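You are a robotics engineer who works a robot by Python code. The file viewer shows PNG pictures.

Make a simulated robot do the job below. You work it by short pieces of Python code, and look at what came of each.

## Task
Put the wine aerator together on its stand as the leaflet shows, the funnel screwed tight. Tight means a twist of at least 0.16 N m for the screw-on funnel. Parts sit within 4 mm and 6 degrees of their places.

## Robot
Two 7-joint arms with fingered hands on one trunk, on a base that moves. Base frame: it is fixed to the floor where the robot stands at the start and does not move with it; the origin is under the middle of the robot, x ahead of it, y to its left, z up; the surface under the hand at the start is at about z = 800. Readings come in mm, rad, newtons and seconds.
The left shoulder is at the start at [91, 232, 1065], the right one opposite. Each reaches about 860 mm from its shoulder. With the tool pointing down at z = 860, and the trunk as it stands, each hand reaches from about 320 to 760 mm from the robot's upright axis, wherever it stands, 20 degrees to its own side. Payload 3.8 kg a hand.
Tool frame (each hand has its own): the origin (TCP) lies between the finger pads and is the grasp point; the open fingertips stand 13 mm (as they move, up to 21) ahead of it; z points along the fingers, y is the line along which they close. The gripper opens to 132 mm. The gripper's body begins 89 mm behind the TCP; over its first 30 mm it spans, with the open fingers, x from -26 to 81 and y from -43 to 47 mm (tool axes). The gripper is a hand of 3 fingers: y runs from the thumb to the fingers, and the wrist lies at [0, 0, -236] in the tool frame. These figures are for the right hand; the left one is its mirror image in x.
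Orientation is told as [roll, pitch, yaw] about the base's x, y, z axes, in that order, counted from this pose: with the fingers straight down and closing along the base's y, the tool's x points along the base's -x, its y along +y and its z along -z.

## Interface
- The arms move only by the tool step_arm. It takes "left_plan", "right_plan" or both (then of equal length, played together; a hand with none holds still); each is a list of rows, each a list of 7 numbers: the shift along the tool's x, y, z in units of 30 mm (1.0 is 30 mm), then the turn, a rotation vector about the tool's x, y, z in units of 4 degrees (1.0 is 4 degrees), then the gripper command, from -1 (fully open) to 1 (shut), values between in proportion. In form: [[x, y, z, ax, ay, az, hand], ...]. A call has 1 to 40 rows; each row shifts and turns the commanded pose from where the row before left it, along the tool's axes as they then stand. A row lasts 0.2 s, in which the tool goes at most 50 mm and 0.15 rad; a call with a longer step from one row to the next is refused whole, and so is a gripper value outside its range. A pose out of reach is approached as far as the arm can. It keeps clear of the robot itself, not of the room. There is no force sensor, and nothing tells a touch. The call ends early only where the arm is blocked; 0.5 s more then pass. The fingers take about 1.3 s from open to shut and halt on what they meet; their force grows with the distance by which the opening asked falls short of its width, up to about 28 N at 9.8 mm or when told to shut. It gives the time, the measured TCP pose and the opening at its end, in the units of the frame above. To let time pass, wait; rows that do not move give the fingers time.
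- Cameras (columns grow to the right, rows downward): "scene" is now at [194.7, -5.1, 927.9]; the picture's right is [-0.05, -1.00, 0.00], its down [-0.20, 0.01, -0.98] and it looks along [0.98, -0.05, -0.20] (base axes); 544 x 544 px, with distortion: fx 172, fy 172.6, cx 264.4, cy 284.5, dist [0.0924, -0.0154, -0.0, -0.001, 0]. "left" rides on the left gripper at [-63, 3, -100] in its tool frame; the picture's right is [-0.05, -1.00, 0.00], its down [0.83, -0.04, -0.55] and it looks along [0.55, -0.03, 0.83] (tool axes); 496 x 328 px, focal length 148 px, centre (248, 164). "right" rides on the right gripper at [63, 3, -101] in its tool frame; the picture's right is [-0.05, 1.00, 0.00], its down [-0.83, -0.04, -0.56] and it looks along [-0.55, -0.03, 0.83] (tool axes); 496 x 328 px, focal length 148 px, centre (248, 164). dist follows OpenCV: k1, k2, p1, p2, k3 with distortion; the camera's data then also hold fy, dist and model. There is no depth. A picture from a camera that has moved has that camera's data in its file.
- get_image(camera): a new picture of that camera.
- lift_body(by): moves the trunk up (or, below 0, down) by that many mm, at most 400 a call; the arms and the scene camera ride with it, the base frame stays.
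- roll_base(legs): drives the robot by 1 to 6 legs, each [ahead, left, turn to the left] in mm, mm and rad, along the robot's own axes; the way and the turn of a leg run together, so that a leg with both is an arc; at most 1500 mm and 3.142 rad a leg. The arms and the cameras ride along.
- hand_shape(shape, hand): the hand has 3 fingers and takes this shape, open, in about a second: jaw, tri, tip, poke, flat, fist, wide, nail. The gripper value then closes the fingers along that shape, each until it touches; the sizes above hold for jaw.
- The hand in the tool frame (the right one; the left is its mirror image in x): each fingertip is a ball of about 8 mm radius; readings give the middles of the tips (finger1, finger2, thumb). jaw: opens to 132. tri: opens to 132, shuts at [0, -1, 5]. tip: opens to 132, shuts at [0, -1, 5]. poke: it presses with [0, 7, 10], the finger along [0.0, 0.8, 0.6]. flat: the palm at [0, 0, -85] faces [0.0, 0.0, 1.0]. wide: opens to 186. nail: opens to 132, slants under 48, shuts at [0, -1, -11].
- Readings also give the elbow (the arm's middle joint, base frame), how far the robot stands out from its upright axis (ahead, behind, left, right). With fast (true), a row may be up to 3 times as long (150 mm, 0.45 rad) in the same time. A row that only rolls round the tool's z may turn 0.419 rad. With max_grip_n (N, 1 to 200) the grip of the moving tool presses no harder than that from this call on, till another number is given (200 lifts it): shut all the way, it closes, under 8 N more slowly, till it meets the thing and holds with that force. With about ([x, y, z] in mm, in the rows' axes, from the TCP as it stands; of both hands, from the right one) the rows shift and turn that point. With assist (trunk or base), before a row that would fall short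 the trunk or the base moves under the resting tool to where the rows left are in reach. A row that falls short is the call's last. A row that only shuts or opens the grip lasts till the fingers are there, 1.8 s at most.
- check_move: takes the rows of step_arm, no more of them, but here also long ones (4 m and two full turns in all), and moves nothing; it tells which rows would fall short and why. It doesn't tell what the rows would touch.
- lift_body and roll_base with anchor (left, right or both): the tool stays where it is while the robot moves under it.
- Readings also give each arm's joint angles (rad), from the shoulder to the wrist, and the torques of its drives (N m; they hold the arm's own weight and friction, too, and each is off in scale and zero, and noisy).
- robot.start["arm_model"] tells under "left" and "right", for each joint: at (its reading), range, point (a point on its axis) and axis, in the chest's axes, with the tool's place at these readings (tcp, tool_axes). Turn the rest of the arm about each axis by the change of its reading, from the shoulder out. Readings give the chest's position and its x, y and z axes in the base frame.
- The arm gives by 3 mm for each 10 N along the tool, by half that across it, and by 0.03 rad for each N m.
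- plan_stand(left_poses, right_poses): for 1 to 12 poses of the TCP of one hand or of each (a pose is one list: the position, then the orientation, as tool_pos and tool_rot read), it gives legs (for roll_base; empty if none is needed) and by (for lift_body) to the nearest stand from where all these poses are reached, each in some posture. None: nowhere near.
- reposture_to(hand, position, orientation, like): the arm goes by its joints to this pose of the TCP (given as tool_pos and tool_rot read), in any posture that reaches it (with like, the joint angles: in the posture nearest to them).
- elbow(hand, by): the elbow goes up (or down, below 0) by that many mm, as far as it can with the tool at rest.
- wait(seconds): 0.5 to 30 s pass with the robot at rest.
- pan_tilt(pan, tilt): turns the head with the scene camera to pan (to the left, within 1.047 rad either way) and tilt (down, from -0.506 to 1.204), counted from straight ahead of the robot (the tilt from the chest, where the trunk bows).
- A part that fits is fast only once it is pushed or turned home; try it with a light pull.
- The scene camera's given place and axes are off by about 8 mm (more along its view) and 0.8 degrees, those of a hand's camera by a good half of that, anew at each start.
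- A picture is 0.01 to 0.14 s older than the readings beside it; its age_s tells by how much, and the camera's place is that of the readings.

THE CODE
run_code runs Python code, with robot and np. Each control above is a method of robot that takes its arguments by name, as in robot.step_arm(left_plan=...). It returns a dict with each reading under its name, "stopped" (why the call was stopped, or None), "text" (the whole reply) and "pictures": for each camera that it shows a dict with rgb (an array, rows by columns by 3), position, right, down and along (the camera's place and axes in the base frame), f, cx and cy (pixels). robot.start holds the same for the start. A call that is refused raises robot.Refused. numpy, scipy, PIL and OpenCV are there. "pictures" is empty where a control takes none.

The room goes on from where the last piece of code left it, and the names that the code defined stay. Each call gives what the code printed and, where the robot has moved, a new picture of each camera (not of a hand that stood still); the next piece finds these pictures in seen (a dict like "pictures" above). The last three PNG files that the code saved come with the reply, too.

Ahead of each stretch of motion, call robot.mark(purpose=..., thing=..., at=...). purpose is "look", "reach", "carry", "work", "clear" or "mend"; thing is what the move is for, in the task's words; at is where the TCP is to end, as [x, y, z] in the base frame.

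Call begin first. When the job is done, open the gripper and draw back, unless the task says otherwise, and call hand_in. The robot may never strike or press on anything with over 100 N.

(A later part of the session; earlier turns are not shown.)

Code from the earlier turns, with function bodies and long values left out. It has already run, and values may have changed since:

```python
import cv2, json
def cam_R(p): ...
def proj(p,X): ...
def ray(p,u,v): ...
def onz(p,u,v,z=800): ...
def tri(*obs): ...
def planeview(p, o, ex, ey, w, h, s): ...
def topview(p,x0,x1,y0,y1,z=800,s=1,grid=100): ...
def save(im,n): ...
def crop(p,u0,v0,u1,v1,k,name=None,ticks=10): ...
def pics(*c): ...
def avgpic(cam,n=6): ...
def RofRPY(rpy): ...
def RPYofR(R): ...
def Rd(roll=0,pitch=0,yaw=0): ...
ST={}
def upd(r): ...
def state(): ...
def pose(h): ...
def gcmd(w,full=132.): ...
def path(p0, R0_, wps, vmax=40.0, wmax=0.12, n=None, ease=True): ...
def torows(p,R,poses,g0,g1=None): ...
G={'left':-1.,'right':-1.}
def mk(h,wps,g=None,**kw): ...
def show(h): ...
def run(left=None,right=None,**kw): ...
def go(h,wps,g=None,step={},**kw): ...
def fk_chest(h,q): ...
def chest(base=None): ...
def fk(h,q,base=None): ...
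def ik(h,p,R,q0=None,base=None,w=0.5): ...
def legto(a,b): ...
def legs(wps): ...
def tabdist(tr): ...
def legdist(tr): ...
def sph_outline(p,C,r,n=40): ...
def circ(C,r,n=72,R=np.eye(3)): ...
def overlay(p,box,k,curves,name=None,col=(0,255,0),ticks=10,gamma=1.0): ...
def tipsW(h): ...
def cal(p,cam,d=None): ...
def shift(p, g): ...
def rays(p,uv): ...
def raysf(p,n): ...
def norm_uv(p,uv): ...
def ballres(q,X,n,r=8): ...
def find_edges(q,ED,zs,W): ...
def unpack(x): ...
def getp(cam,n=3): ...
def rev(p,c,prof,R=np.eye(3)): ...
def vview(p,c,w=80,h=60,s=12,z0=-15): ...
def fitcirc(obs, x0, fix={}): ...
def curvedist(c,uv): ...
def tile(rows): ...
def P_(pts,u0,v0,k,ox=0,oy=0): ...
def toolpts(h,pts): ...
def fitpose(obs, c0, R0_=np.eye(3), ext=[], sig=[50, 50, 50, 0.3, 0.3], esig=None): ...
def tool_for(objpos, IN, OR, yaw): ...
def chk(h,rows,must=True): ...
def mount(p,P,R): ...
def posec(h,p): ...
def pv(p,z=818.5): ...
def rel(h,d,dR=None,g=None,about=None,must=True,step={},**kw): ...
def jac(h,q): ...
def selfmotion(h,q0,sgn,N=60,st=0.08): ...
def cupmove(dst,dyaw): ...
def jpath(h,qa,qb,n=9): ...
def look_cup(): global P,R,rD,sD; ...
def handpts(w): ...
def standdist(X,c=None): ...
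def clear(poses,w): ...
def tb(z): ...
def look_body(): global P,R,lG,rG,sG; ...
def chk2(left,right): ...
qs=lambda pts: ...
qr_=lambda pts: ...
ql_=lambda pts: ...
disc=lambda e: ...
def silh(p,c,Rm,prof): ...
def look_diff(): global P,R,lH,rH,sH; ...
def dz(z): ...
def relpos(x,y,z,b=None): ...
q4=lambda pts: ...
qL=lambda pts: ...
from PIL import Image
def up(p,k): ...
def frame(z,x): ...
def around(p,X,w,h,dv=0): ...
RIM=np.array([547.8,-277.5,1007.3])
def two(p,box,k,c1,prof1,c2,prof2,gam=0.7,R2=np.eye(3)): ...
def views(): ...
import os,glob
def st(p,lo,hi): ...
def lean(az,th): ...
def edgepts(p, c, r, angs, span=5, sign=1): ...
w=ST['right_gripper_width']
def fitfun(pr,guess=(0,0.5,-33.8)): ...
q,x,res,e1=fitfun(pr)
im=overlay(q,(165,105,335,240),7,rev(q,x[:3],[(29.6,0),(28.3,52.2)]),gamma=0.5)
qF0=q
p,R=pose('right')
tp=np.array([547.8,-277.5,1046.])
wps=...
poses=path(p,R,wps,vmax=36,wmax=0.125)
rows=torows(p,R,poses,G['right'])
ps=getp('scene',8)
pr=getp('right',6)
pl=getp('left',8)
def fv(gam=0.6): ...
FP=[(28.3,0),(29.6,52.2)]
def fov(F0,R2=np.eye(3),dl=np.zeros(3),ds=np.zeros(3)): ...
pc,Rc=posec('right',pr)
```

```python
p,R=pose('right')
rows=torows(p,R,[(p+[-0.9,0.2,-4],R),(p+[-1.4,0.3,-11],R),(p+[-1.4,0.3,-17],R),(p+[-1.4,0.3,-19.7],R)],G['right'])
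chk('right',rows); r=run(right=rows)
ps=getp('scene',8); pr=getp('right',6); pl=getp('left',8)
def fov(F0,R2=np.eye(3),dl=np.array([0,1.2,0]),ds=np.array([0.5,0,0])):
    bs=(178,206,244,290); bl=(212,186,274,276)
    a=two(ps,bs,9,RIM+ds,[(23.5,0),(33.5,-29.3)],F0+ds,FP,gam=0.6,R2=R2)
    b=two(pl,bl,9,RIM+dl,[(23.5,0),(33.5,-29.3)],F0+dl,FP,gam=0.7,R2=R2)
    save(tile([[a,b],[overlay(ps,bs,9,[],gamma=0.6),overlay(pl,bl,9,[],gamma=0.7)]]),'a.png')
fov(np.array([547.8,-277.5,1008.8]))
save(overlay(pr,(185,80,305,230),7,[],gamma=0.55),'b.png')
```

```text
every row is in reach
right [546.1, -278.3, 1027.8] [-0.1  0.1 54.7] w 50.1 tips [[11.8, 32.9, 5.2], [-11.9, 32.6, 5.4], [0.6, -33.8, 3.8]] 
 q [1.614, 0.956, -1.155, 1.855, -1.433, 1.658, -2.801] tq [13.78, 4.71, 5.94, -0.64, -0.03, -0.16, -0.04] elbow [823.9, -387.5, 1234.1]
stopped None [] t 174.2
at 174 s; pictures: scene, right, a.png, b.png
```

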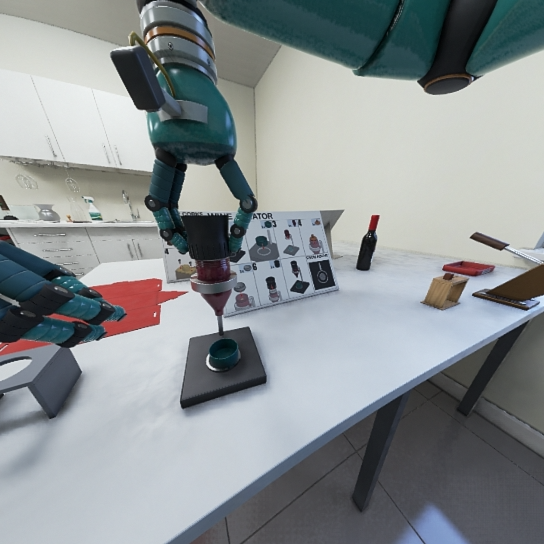

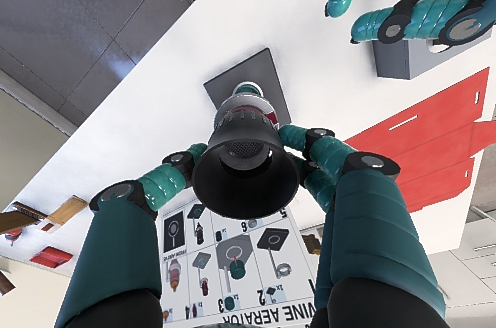

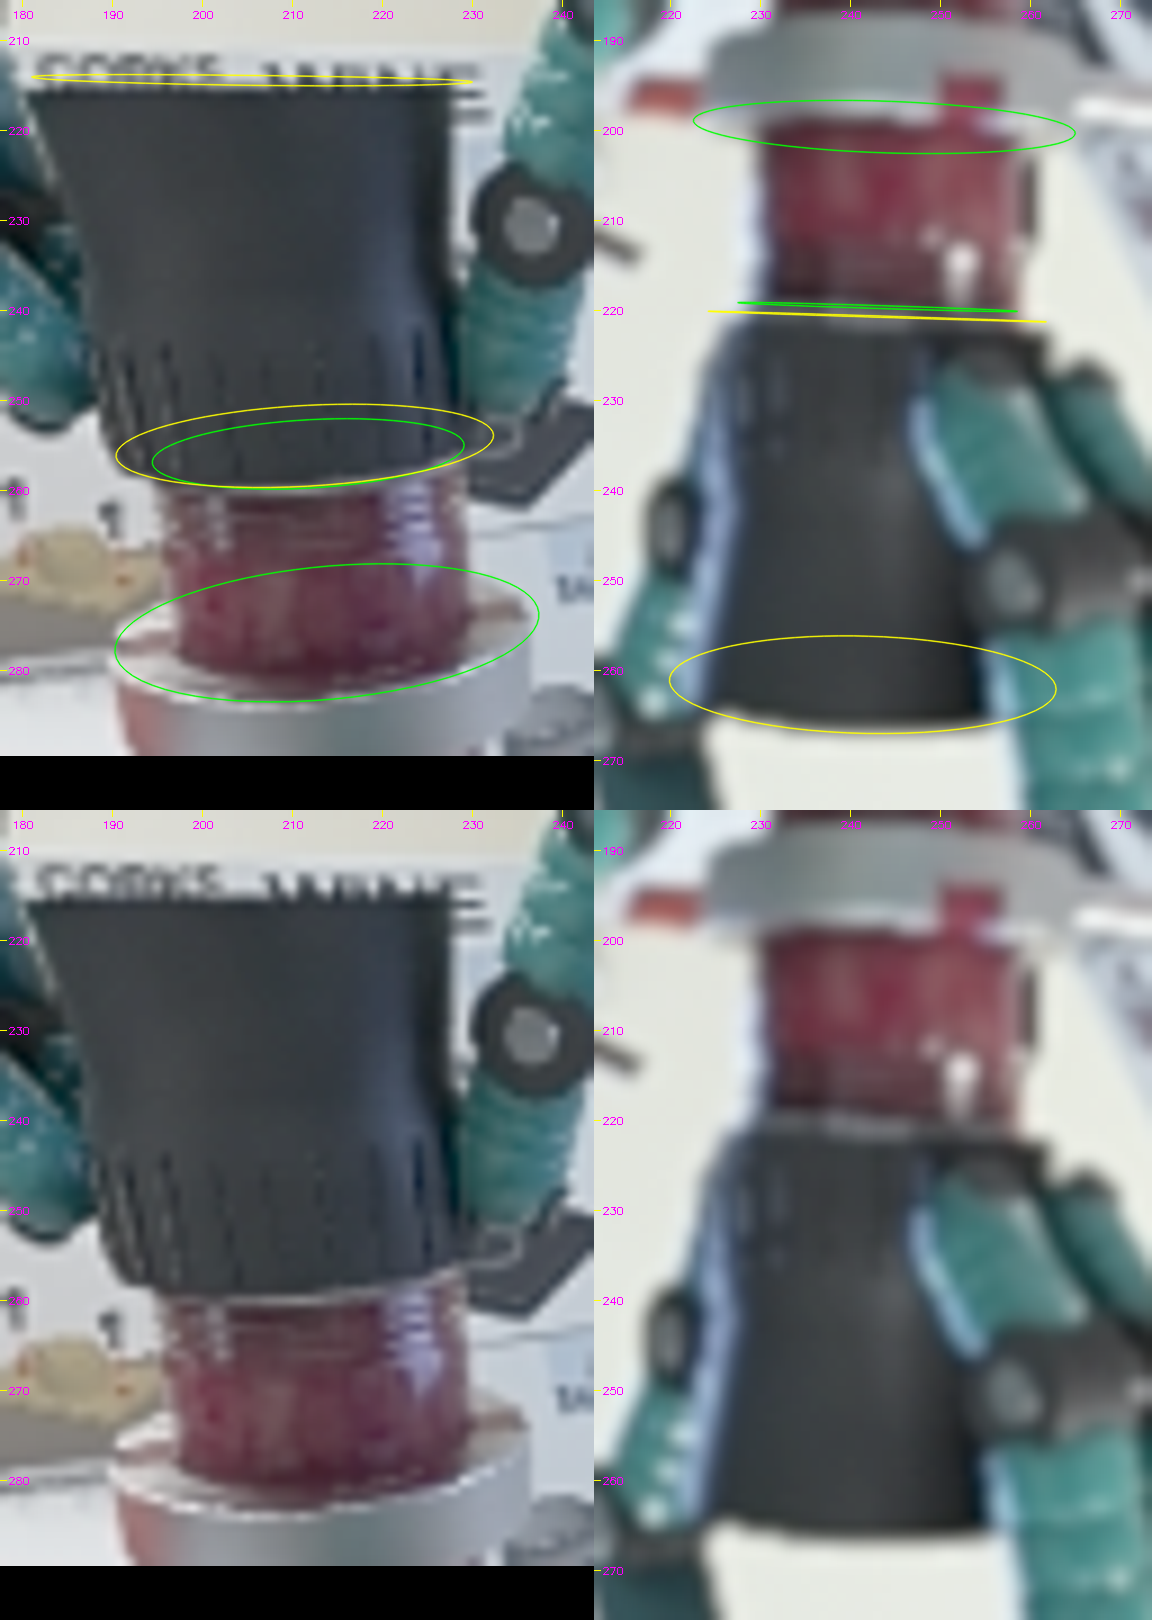

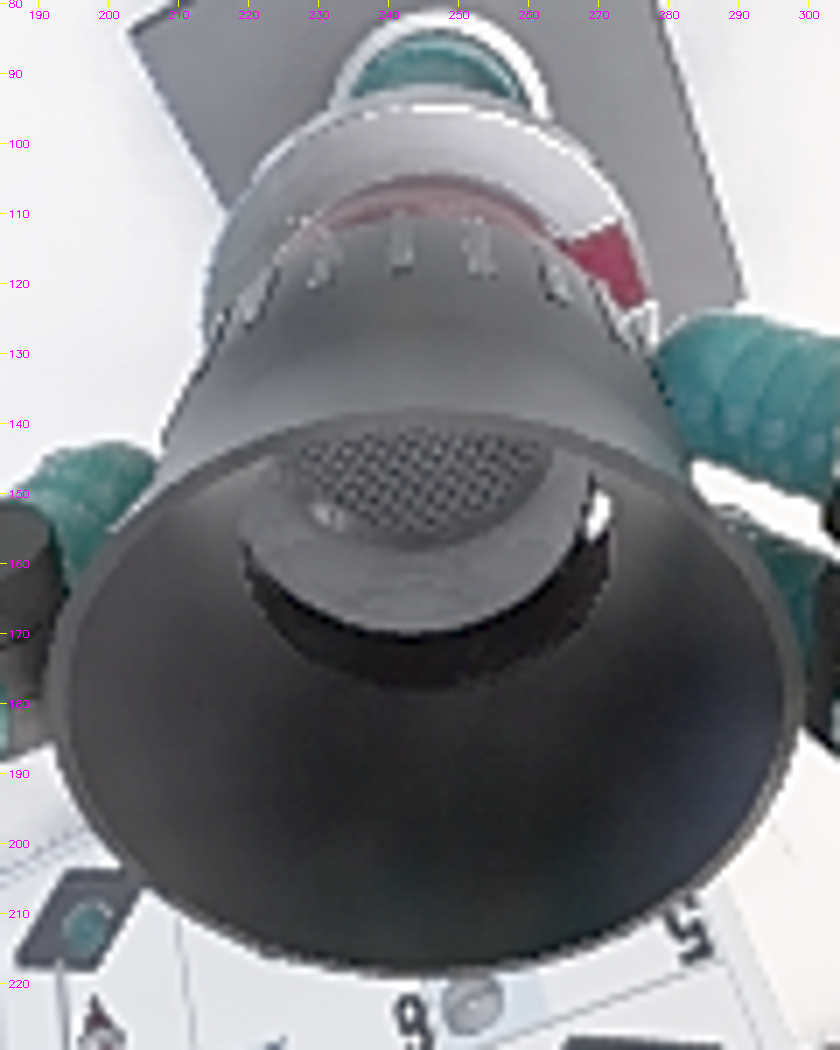

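```python
p,R=pose('right'); q_prev=np.array(ST['right_joint angles'])
rows=torows(p,R,[(p+[1.0,0,0.3],R),(p+[1.6,-0.1,0.0],R)],G['right'])
chk('right',rows); r=run(right=rows)
print(fk('right',np.array(ST['right_joint angles']))[0]-fk('right',q_prev)[0])
ps=getp('scene',8); pr=getp('right',6); pl=getp('left',8)
fov(np.array([547.8,-277.5,1008.8]))
save(overlay(pr,(185,80,305,230),7,[],gamma=0.55),'b.png')
```

```text
every row is in reach
right [547.3, -279.9, 1026.7] [-0.2  0.1 54.7] w 50.7 tips [[11.8, 32.9, 5.2], [-12.4, 33.8, 5.0], [0.6, -32.9, 5.2]] 
 q [1.613, 0.962, -1.155, 1.857, -1.431, 1.658, -2.803] tq [13.37, 5.86, 5.54, -0.43, -0.36, 0.39, -0.07] elbow [825.4, -387.0, 1235.2]
stopped None [] t 174.9
[ 2.18 -0.08  0.17]
at 175 s; pictures: scene, a.png, b.png
```

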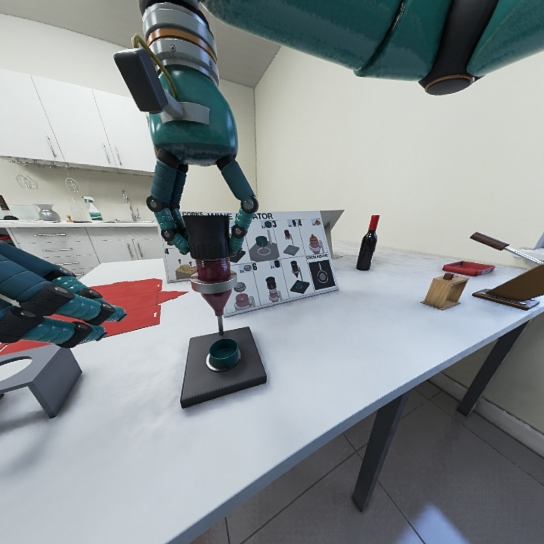

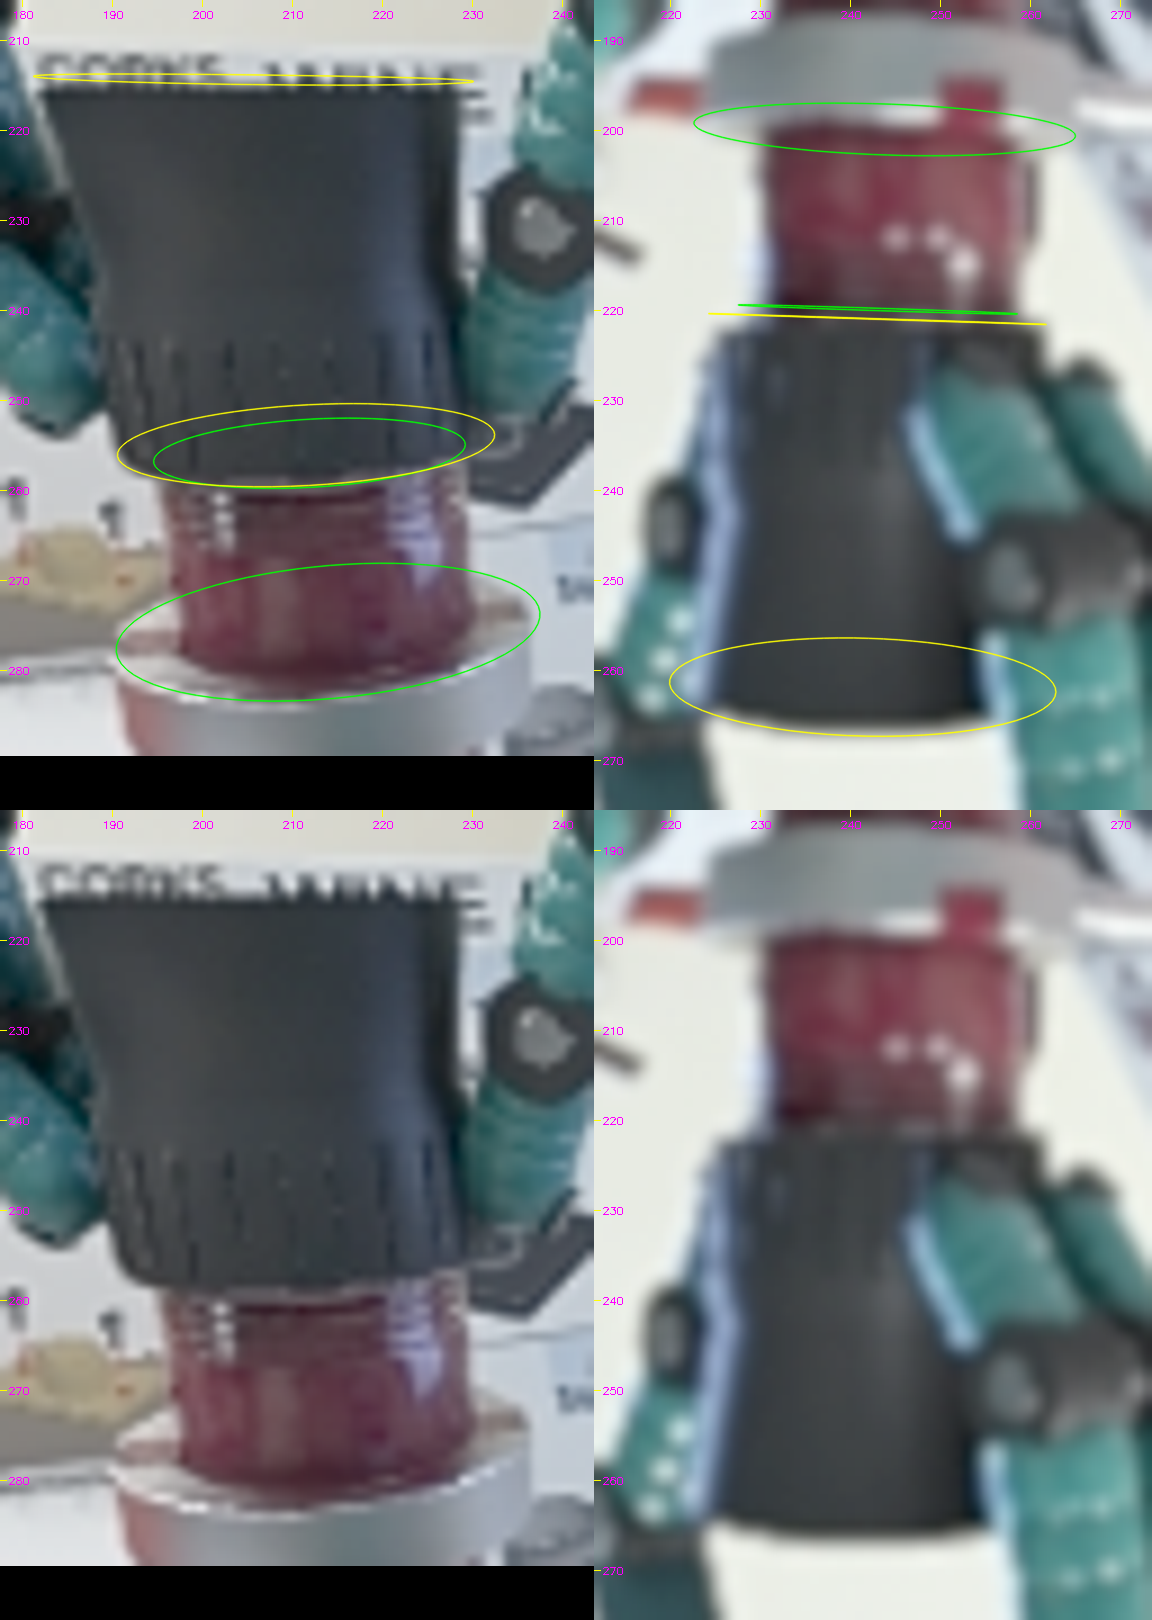

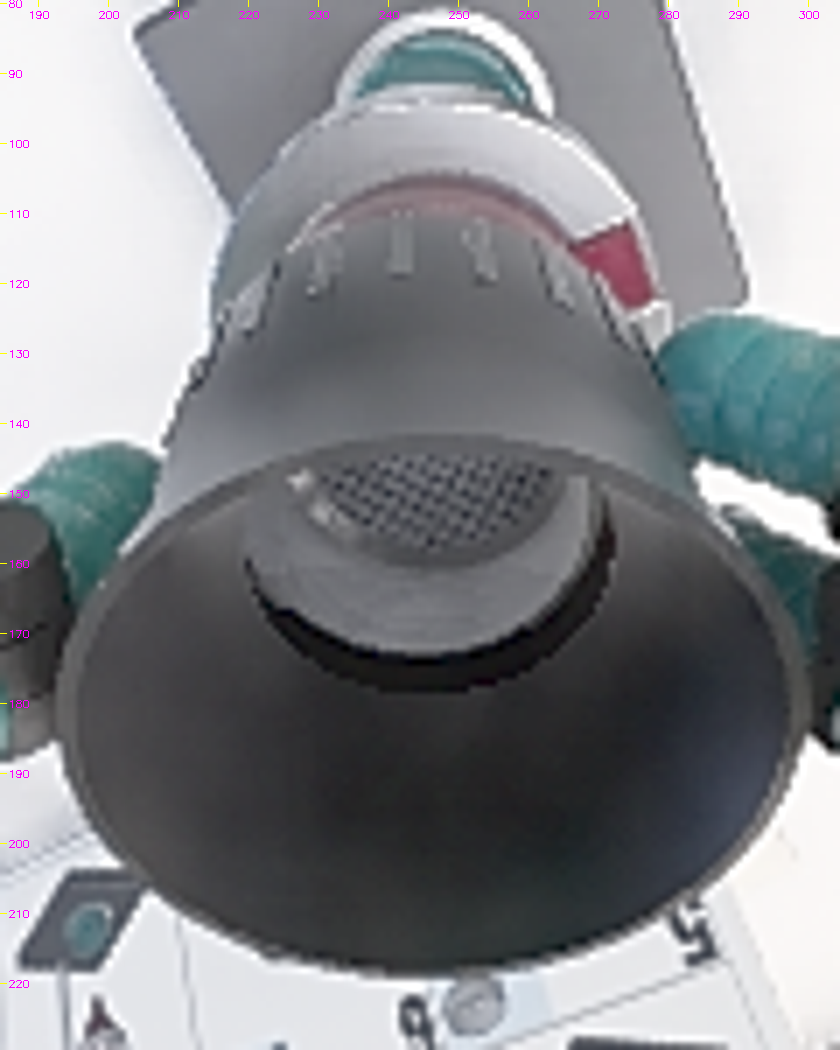

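```python
fs=sorted(glob.glob('pics/*'),key=os.path.getmtime); print(len(fs),fs[-16:])
psd=getp('scene',16); pld=getp('left',16); prd=getp('right',10)
save(tile([[overlay(psd,(180,236,244,300),14,[],gamma=0.6),overlay(pld,(214,176,274,240),14,[],gamma=0.7)]]),'a.png')
print(ST['right_joint torques'])
```

```text
1452 ['pics/608_right.json', 'pics/494_scene.json', 'pics/201_right.json', 'pics/019_scene.png', 'pics/488_right.png', 'pics/012_scene.json', 'pics/092_scene.json', 'pics/636_right.png', 'pics/544_right.json', 'pics/604_right.png', 'pics/085_scene.json', 'pics/445_scene.png', 'pics/017_right.png', 'pics/588_left.json', 'pics/439_right.json', 'pics/671_scene.png']
[13.37, 5.86, 5.54, -0.43, -0.36, 0.39, -0.07]
at 175 s; pictures: a.png
```

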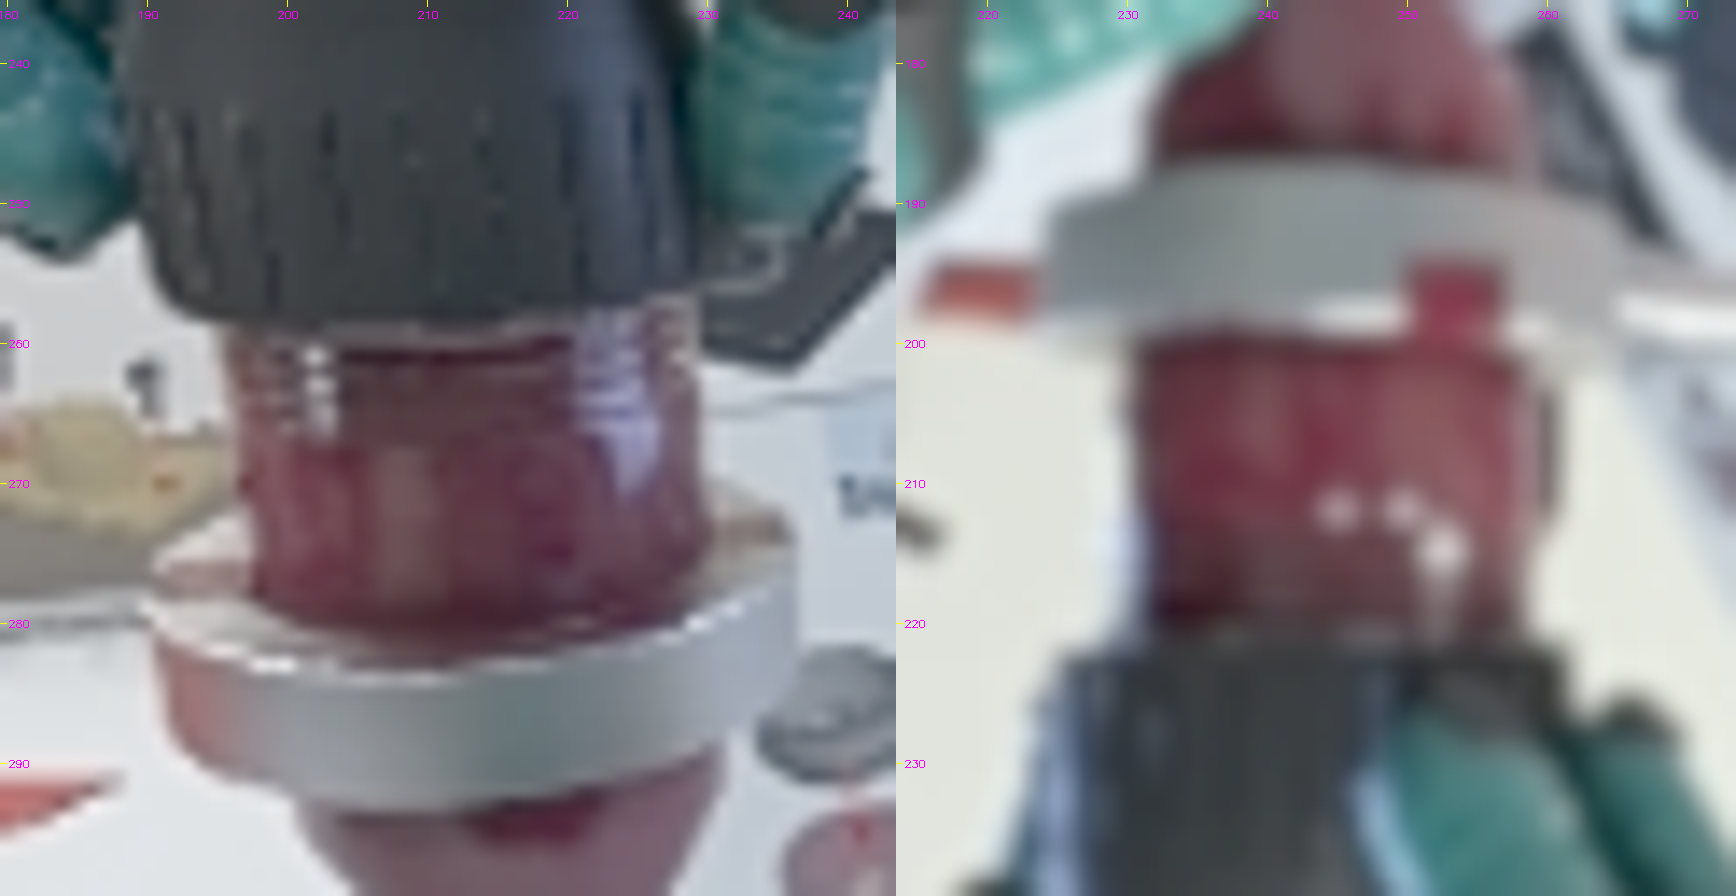

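```python
import json,re
names=sorted(glob.glob('pics/*.png'),key=lambda s:int(re.findall(r'\d+',s)[0]))
last=names[-140:]
def meta(n):
    try: return json.load(open(n[:-4]+'.json'))
    except Exception as e: return None
print(meta(last[-1]))
prev=None
for n in last:
    m=meta(n); key=(n.split('_')[-1],tuple(np.round(m['position'],1)) if m and 'position' in m else None)
    if key!=prev: print(n,key)
    prev=key
```

```text
{'position': [508.2, -327.2, 1128.6], 'right': [-0.7839, 0.621, -0.0031], 'down': [0.5156, 0.6536, 0.5541], 'along': [0.346, 0.4328, -0.8324], 'f': 148.1, 'cx': 248.0, 'cy': 164.0, 'age_s': 0.035}
pics/616_right.png ('right.png', (np.float64(863.1), np.float64(-335.1), np.float64(984.3)))
pics/619_right.png ('right.png', (np.float64(861.8), np.float64(-333.5), np.float64(920.9)))
pics/625_scene.png ('scene.png', (np.float64(486.3), np.float64(-512.5), np.float64(1071.4)))
pics/629_right.png ('right.png', (np.float64(861.8), np.float64(-333.5), np.float64(920.9)))
pics/629_left.png ('left.png', (np.float64(313.9), np.float64(-315.3), np.float64(1009.1)))
pics/631_right.png ('right.png', (np.float64(862.1), np.float64(-333.7), np.float64(921.4)))
pics/637_scene.png ('scene.png', (np.float64(486.3), np.float64(-512.6), np.float64(1071.5)))
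pics/637_left.png ('left.png', (np.float64(313.9), np.float64(-315.3), np.float64(1009.0)))
pics/637_right.png ('right.png', (np.float64(862.1), np.float64(-333.7), np.float64(921.4)))
pics/640_scene.png ('scene.png', (np.float64(486.2), np.float64(-512.5), np.float64(1072.7)))
pics/648_right.png ('right.png', (np.float64(508.7), np.float64(-327.8), np.float64(1147.5)))
pics/654_left.png ('left.png', (np.float64(313.8), np.float64(-315.3), np.float64(1009.2)))
pics/662_right.png ('right.png', (np.float64(508.7), np.float64(-327.8), np.float64(1147.5)))
pics/662_left.png ('left.png', (np.float64(313.8), np.float64(-315.3), np.float64(1009.2)))
pics/662_scene.png ('scene.png', (np.float64(486.2), np.float64(-512.5), np.float64(1072.7)))
pics/665_scene.png ('scene.png', (np.float64(486.2), np.float64(-512.8), np.float64(1072.4)))
pics/673_right.png ('right.png', (np.float64(506.7), np.float64(-327.1), np.float64(1129.1)))
pics/679_left.png ('left.png', (np.float64(313.8), np.float64(-315.5), np.float64(1009.4)))
pics/687_right.png ('right.png', (np.float64(506.7), np.float64(-327.1), np.float64(1129.1)))
pics/687_scene.png ('scene.png', (np.float64(486.2), np.float64(-512.8), np.float64(1072.4)))
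pics/690_scene.png ('scene.png', (np.float64(486.0), np.float64(-512.8), np.float64(1072.3)))
pics/698_right.png ('right.png', (np.float64(508.2), np.float64(-327.2), np.float64(1128.6)))
pics/704_left.png ('left.png', (np.float64(313.5), np.float64(-315.6), np.float64(1009.0)))
pics/712_scene.png ('scene.png', (np.float64(486.0), np.float64(-512.8), np.float64(1072.3)))
pics/712_right.png ('right.png', (np.float64(508.2), np.float64(-327.2), np.float64(1128.6)))
pics/713_scene.png ('scene.png', (np.float64(486.0), np.float64(-512.8), np.float64(1072.3)))
pics/729_left.png ('left.png', (np.float64(313.5), np.float64(-315.6), np.float64(1009.0)))
pics/745_right.png ('right.png', (np.float64(508.2), np.float64(-327.2), np.float64(1128.6)))
at 175 s; pictures: none, as the robot has not moved
```

```python
def ld(cam,a,b):
    fs=[n for n in names if n.endswith(cam+'.png') and a<=int(re.findall(r'\d+',n)[0])<=b]
    return dict(rgb=np.mean([np.array(Image.open(n).convert('RGB')) for n in fs],0).astype(np.uint8))
S=[ld('scene',640,662),ld('scene',665,687),ld('scene',690,730)]
Lf=[ld('left',654,662),ld('left',679,687),ld('left',704,745)]
Rr=[ld('right',648,662),ld('right',673,687),ld('right',698,760)]
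def grid(im,k,u0,v0,us,vs):
    for u in us: cv2.line(im,(int((u-u0+.5)*k),0),(int((u-u0+.5)*k),im.shape[0]),(0,255,0),1)
    for v in vs: cv2.line(im,(0,int((v-v0+.5)*k)),(im.shape[1],int((v-v0+.5)*k)),(0,255,0),1)
    return im
save(tile([[grid(overlay(s,(184,208,240,330),10,[],gamma=0.6),10,184,208,[195,229],[260,283]) for s in S]]),'a.png')
save(tile([[grid(overlay(s,(216,156,270,272),11,[],gamma=0.7),11,216,156,[229,259],[199,220]) for s in Lf]]),'b.png')
save(tile([[grid(overlay(s,(205,76,290,185),7,[],gamma=0.5),7,205,76,[245],[110,170]) for s in Rr]]),'c.png')
```

```text
at 175 s; pictures: a.png, b.png, c.png
```

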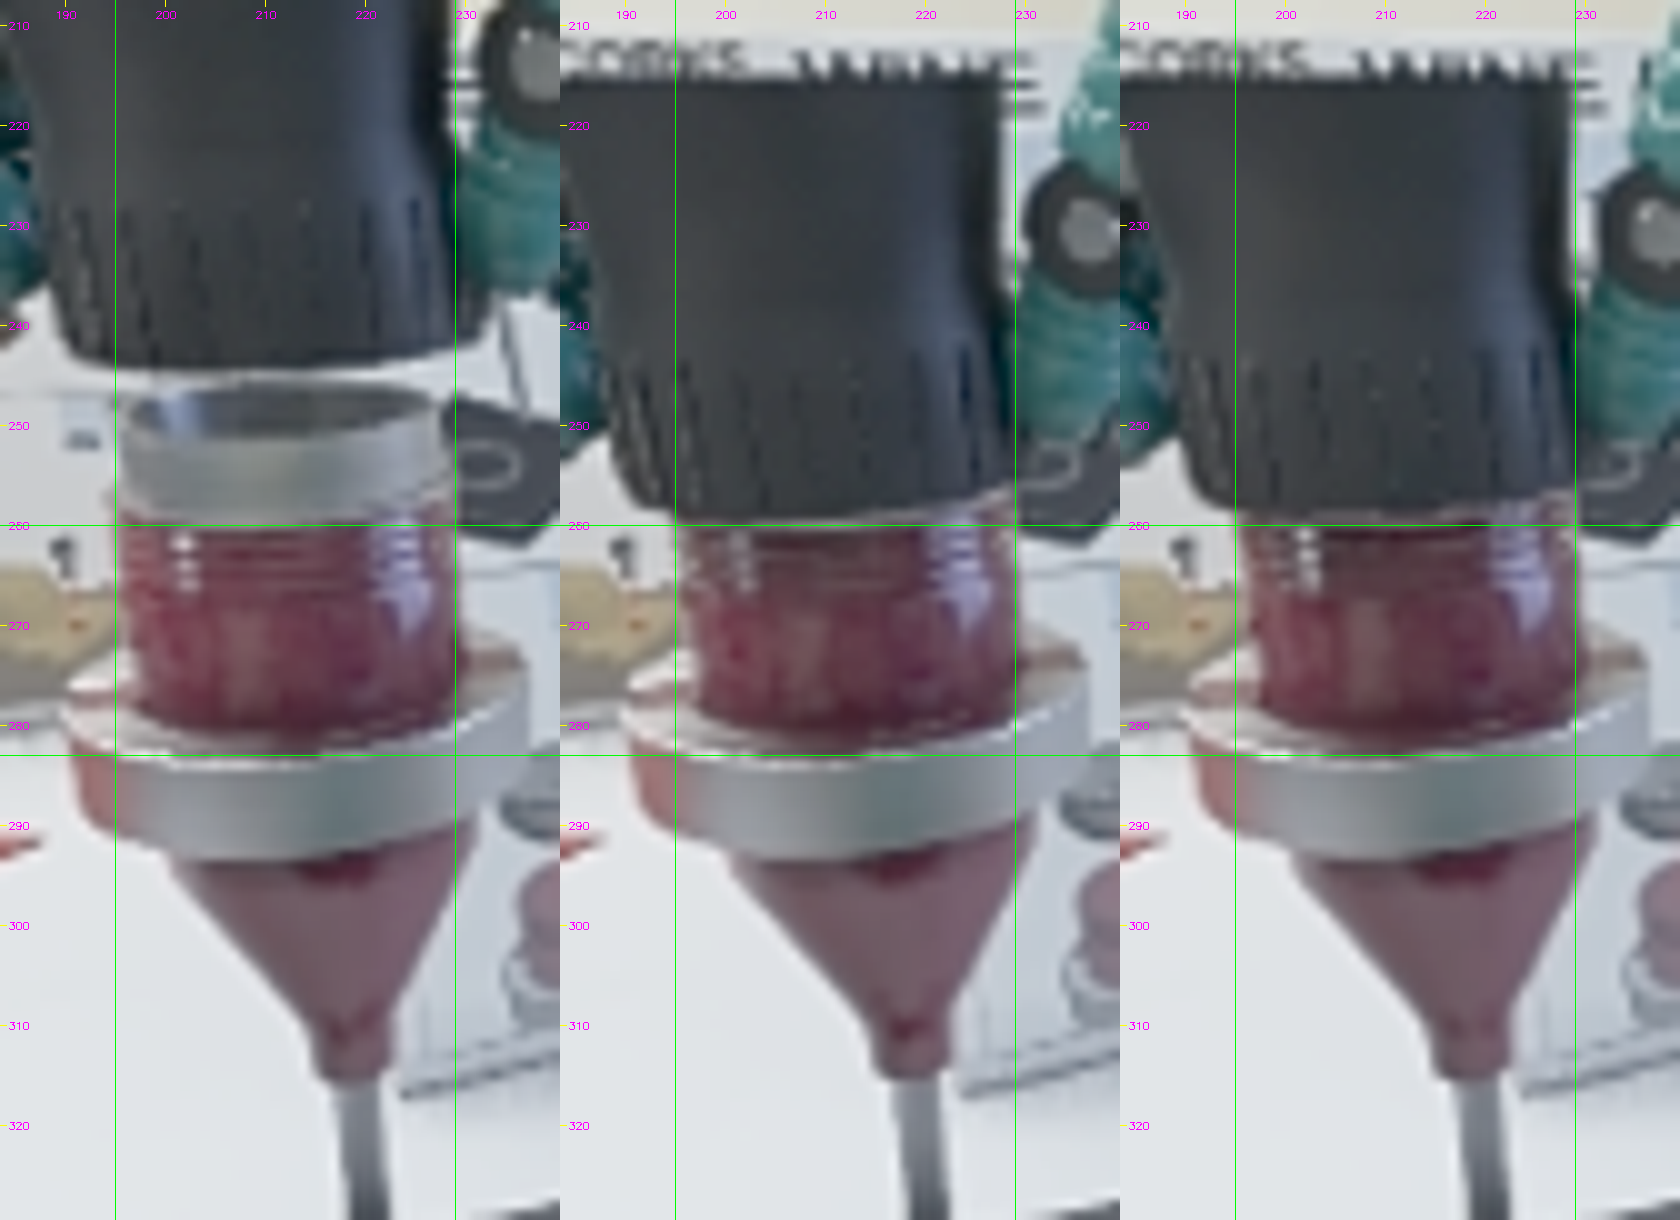

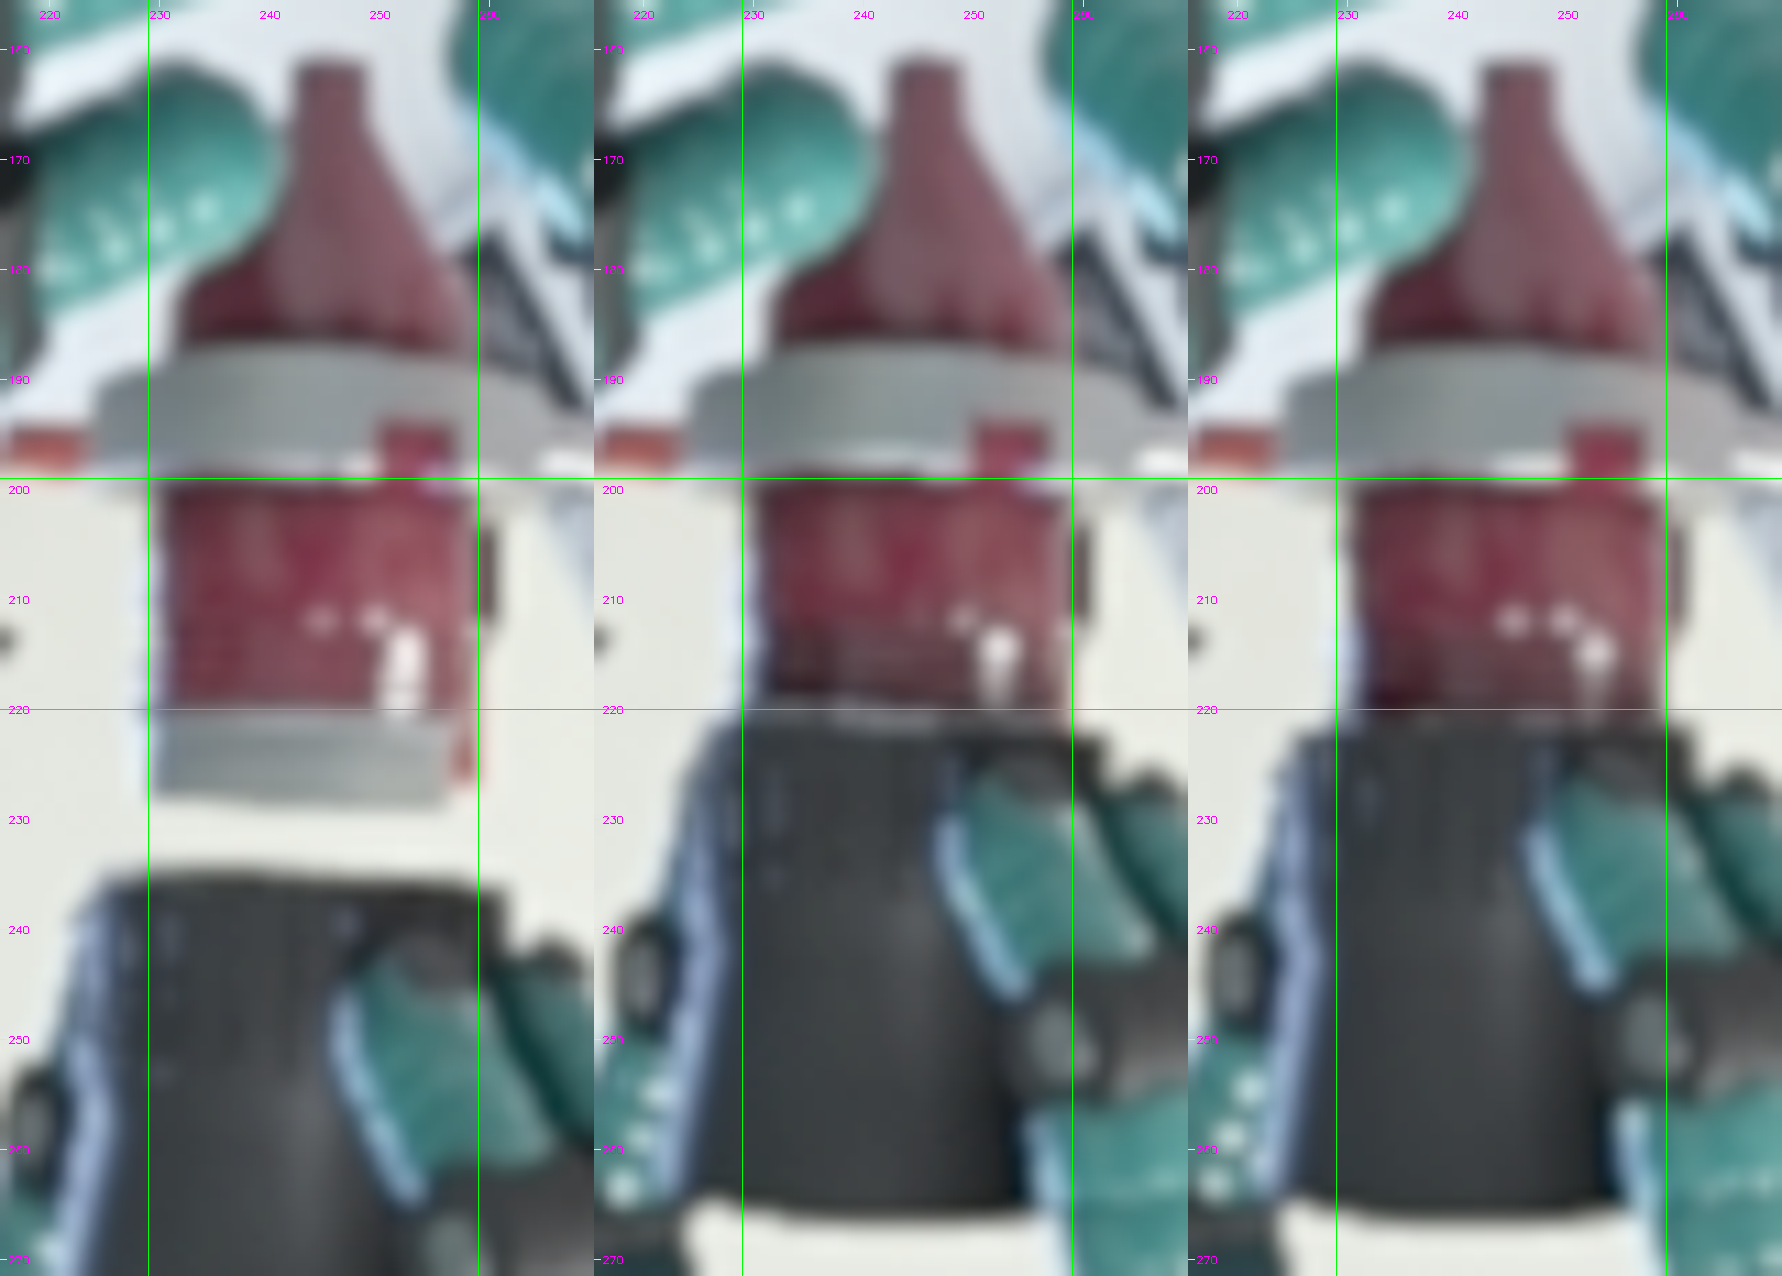

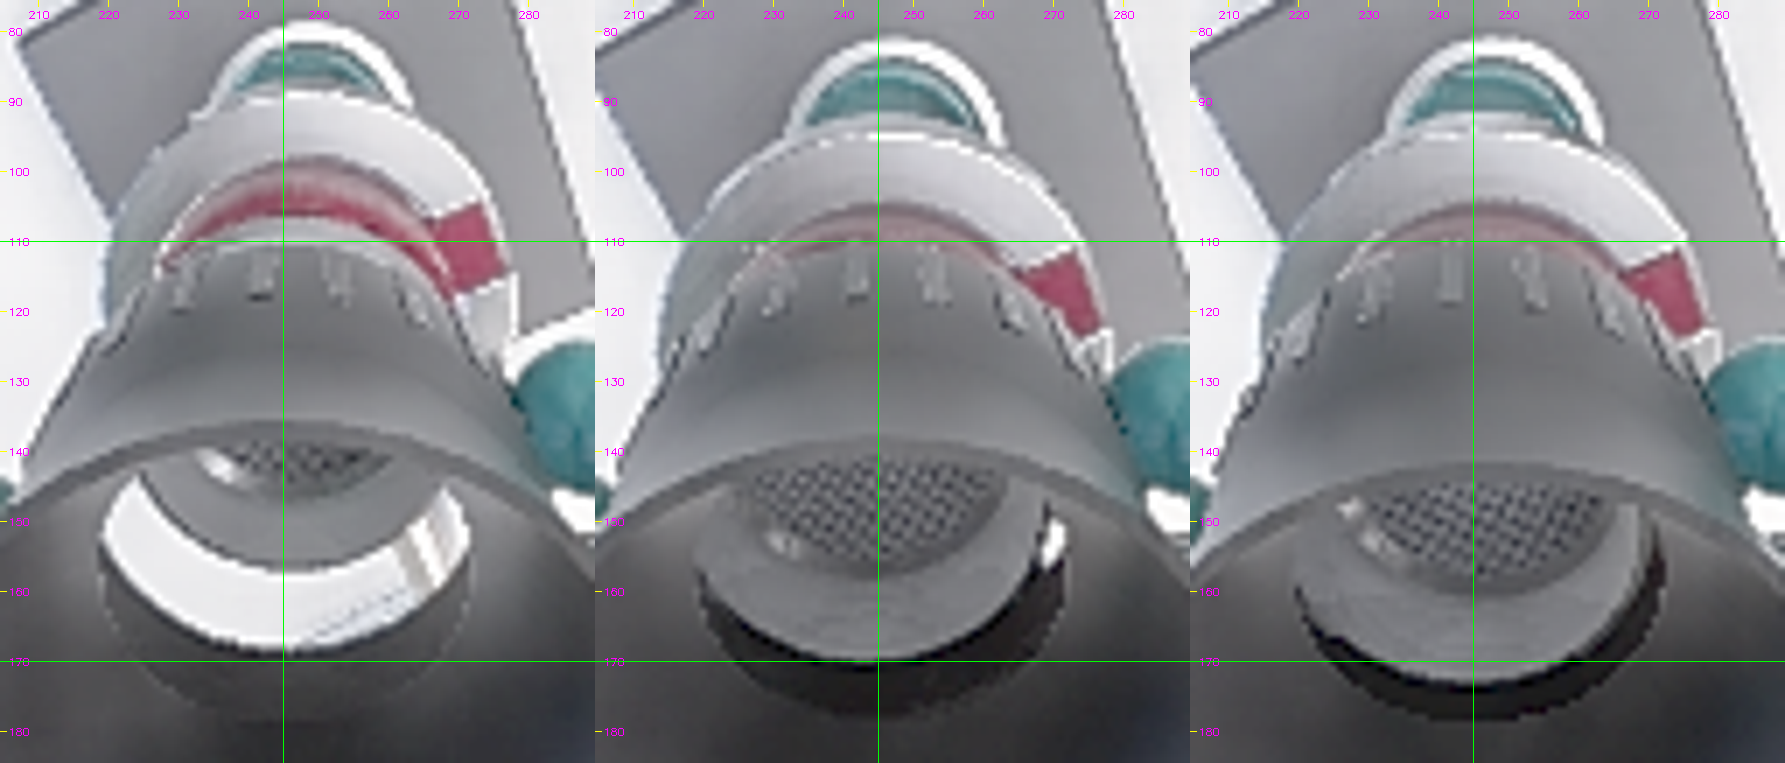

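```python
def toolcam(pr,rgb=None):
    pc,Rc=posec('right',pr)
    return dict(pr,rgb=pr['rgb'] if rgb is None else rgb,position=Rc.T@(pr['position']-pc),right=Rc.T@pr['right'],down=Rc.T@pr['down'],along=Rc.T@pr['along'])
qh=toolcam(prd,ld('right',611,618)['rgb']); q1=toolcam(prd,Rr[0]['rgb']); q2=toolcam(prd,Rr[1]['rgb']); q3=toolcam(prd,Rr[2]['rgb'])
print(qh['position'])
save(tile([[overlay(qh,(205,86,283,168),11,[],gamma=0.45),overlay(qF0,(185,105,305,225),8,[],gamma=0.45)]]),'a.png')
save(tile([[overlay(q2,(185,100,305,225),8,[],gamma=0.45),overlay(q3,(185,100,305,225),8,[],gamma=0.45)]]),'b.png')
```

```text
[ 55.7    6.02 -96.32]
at 175 s; pictures: a.png, b.png
```

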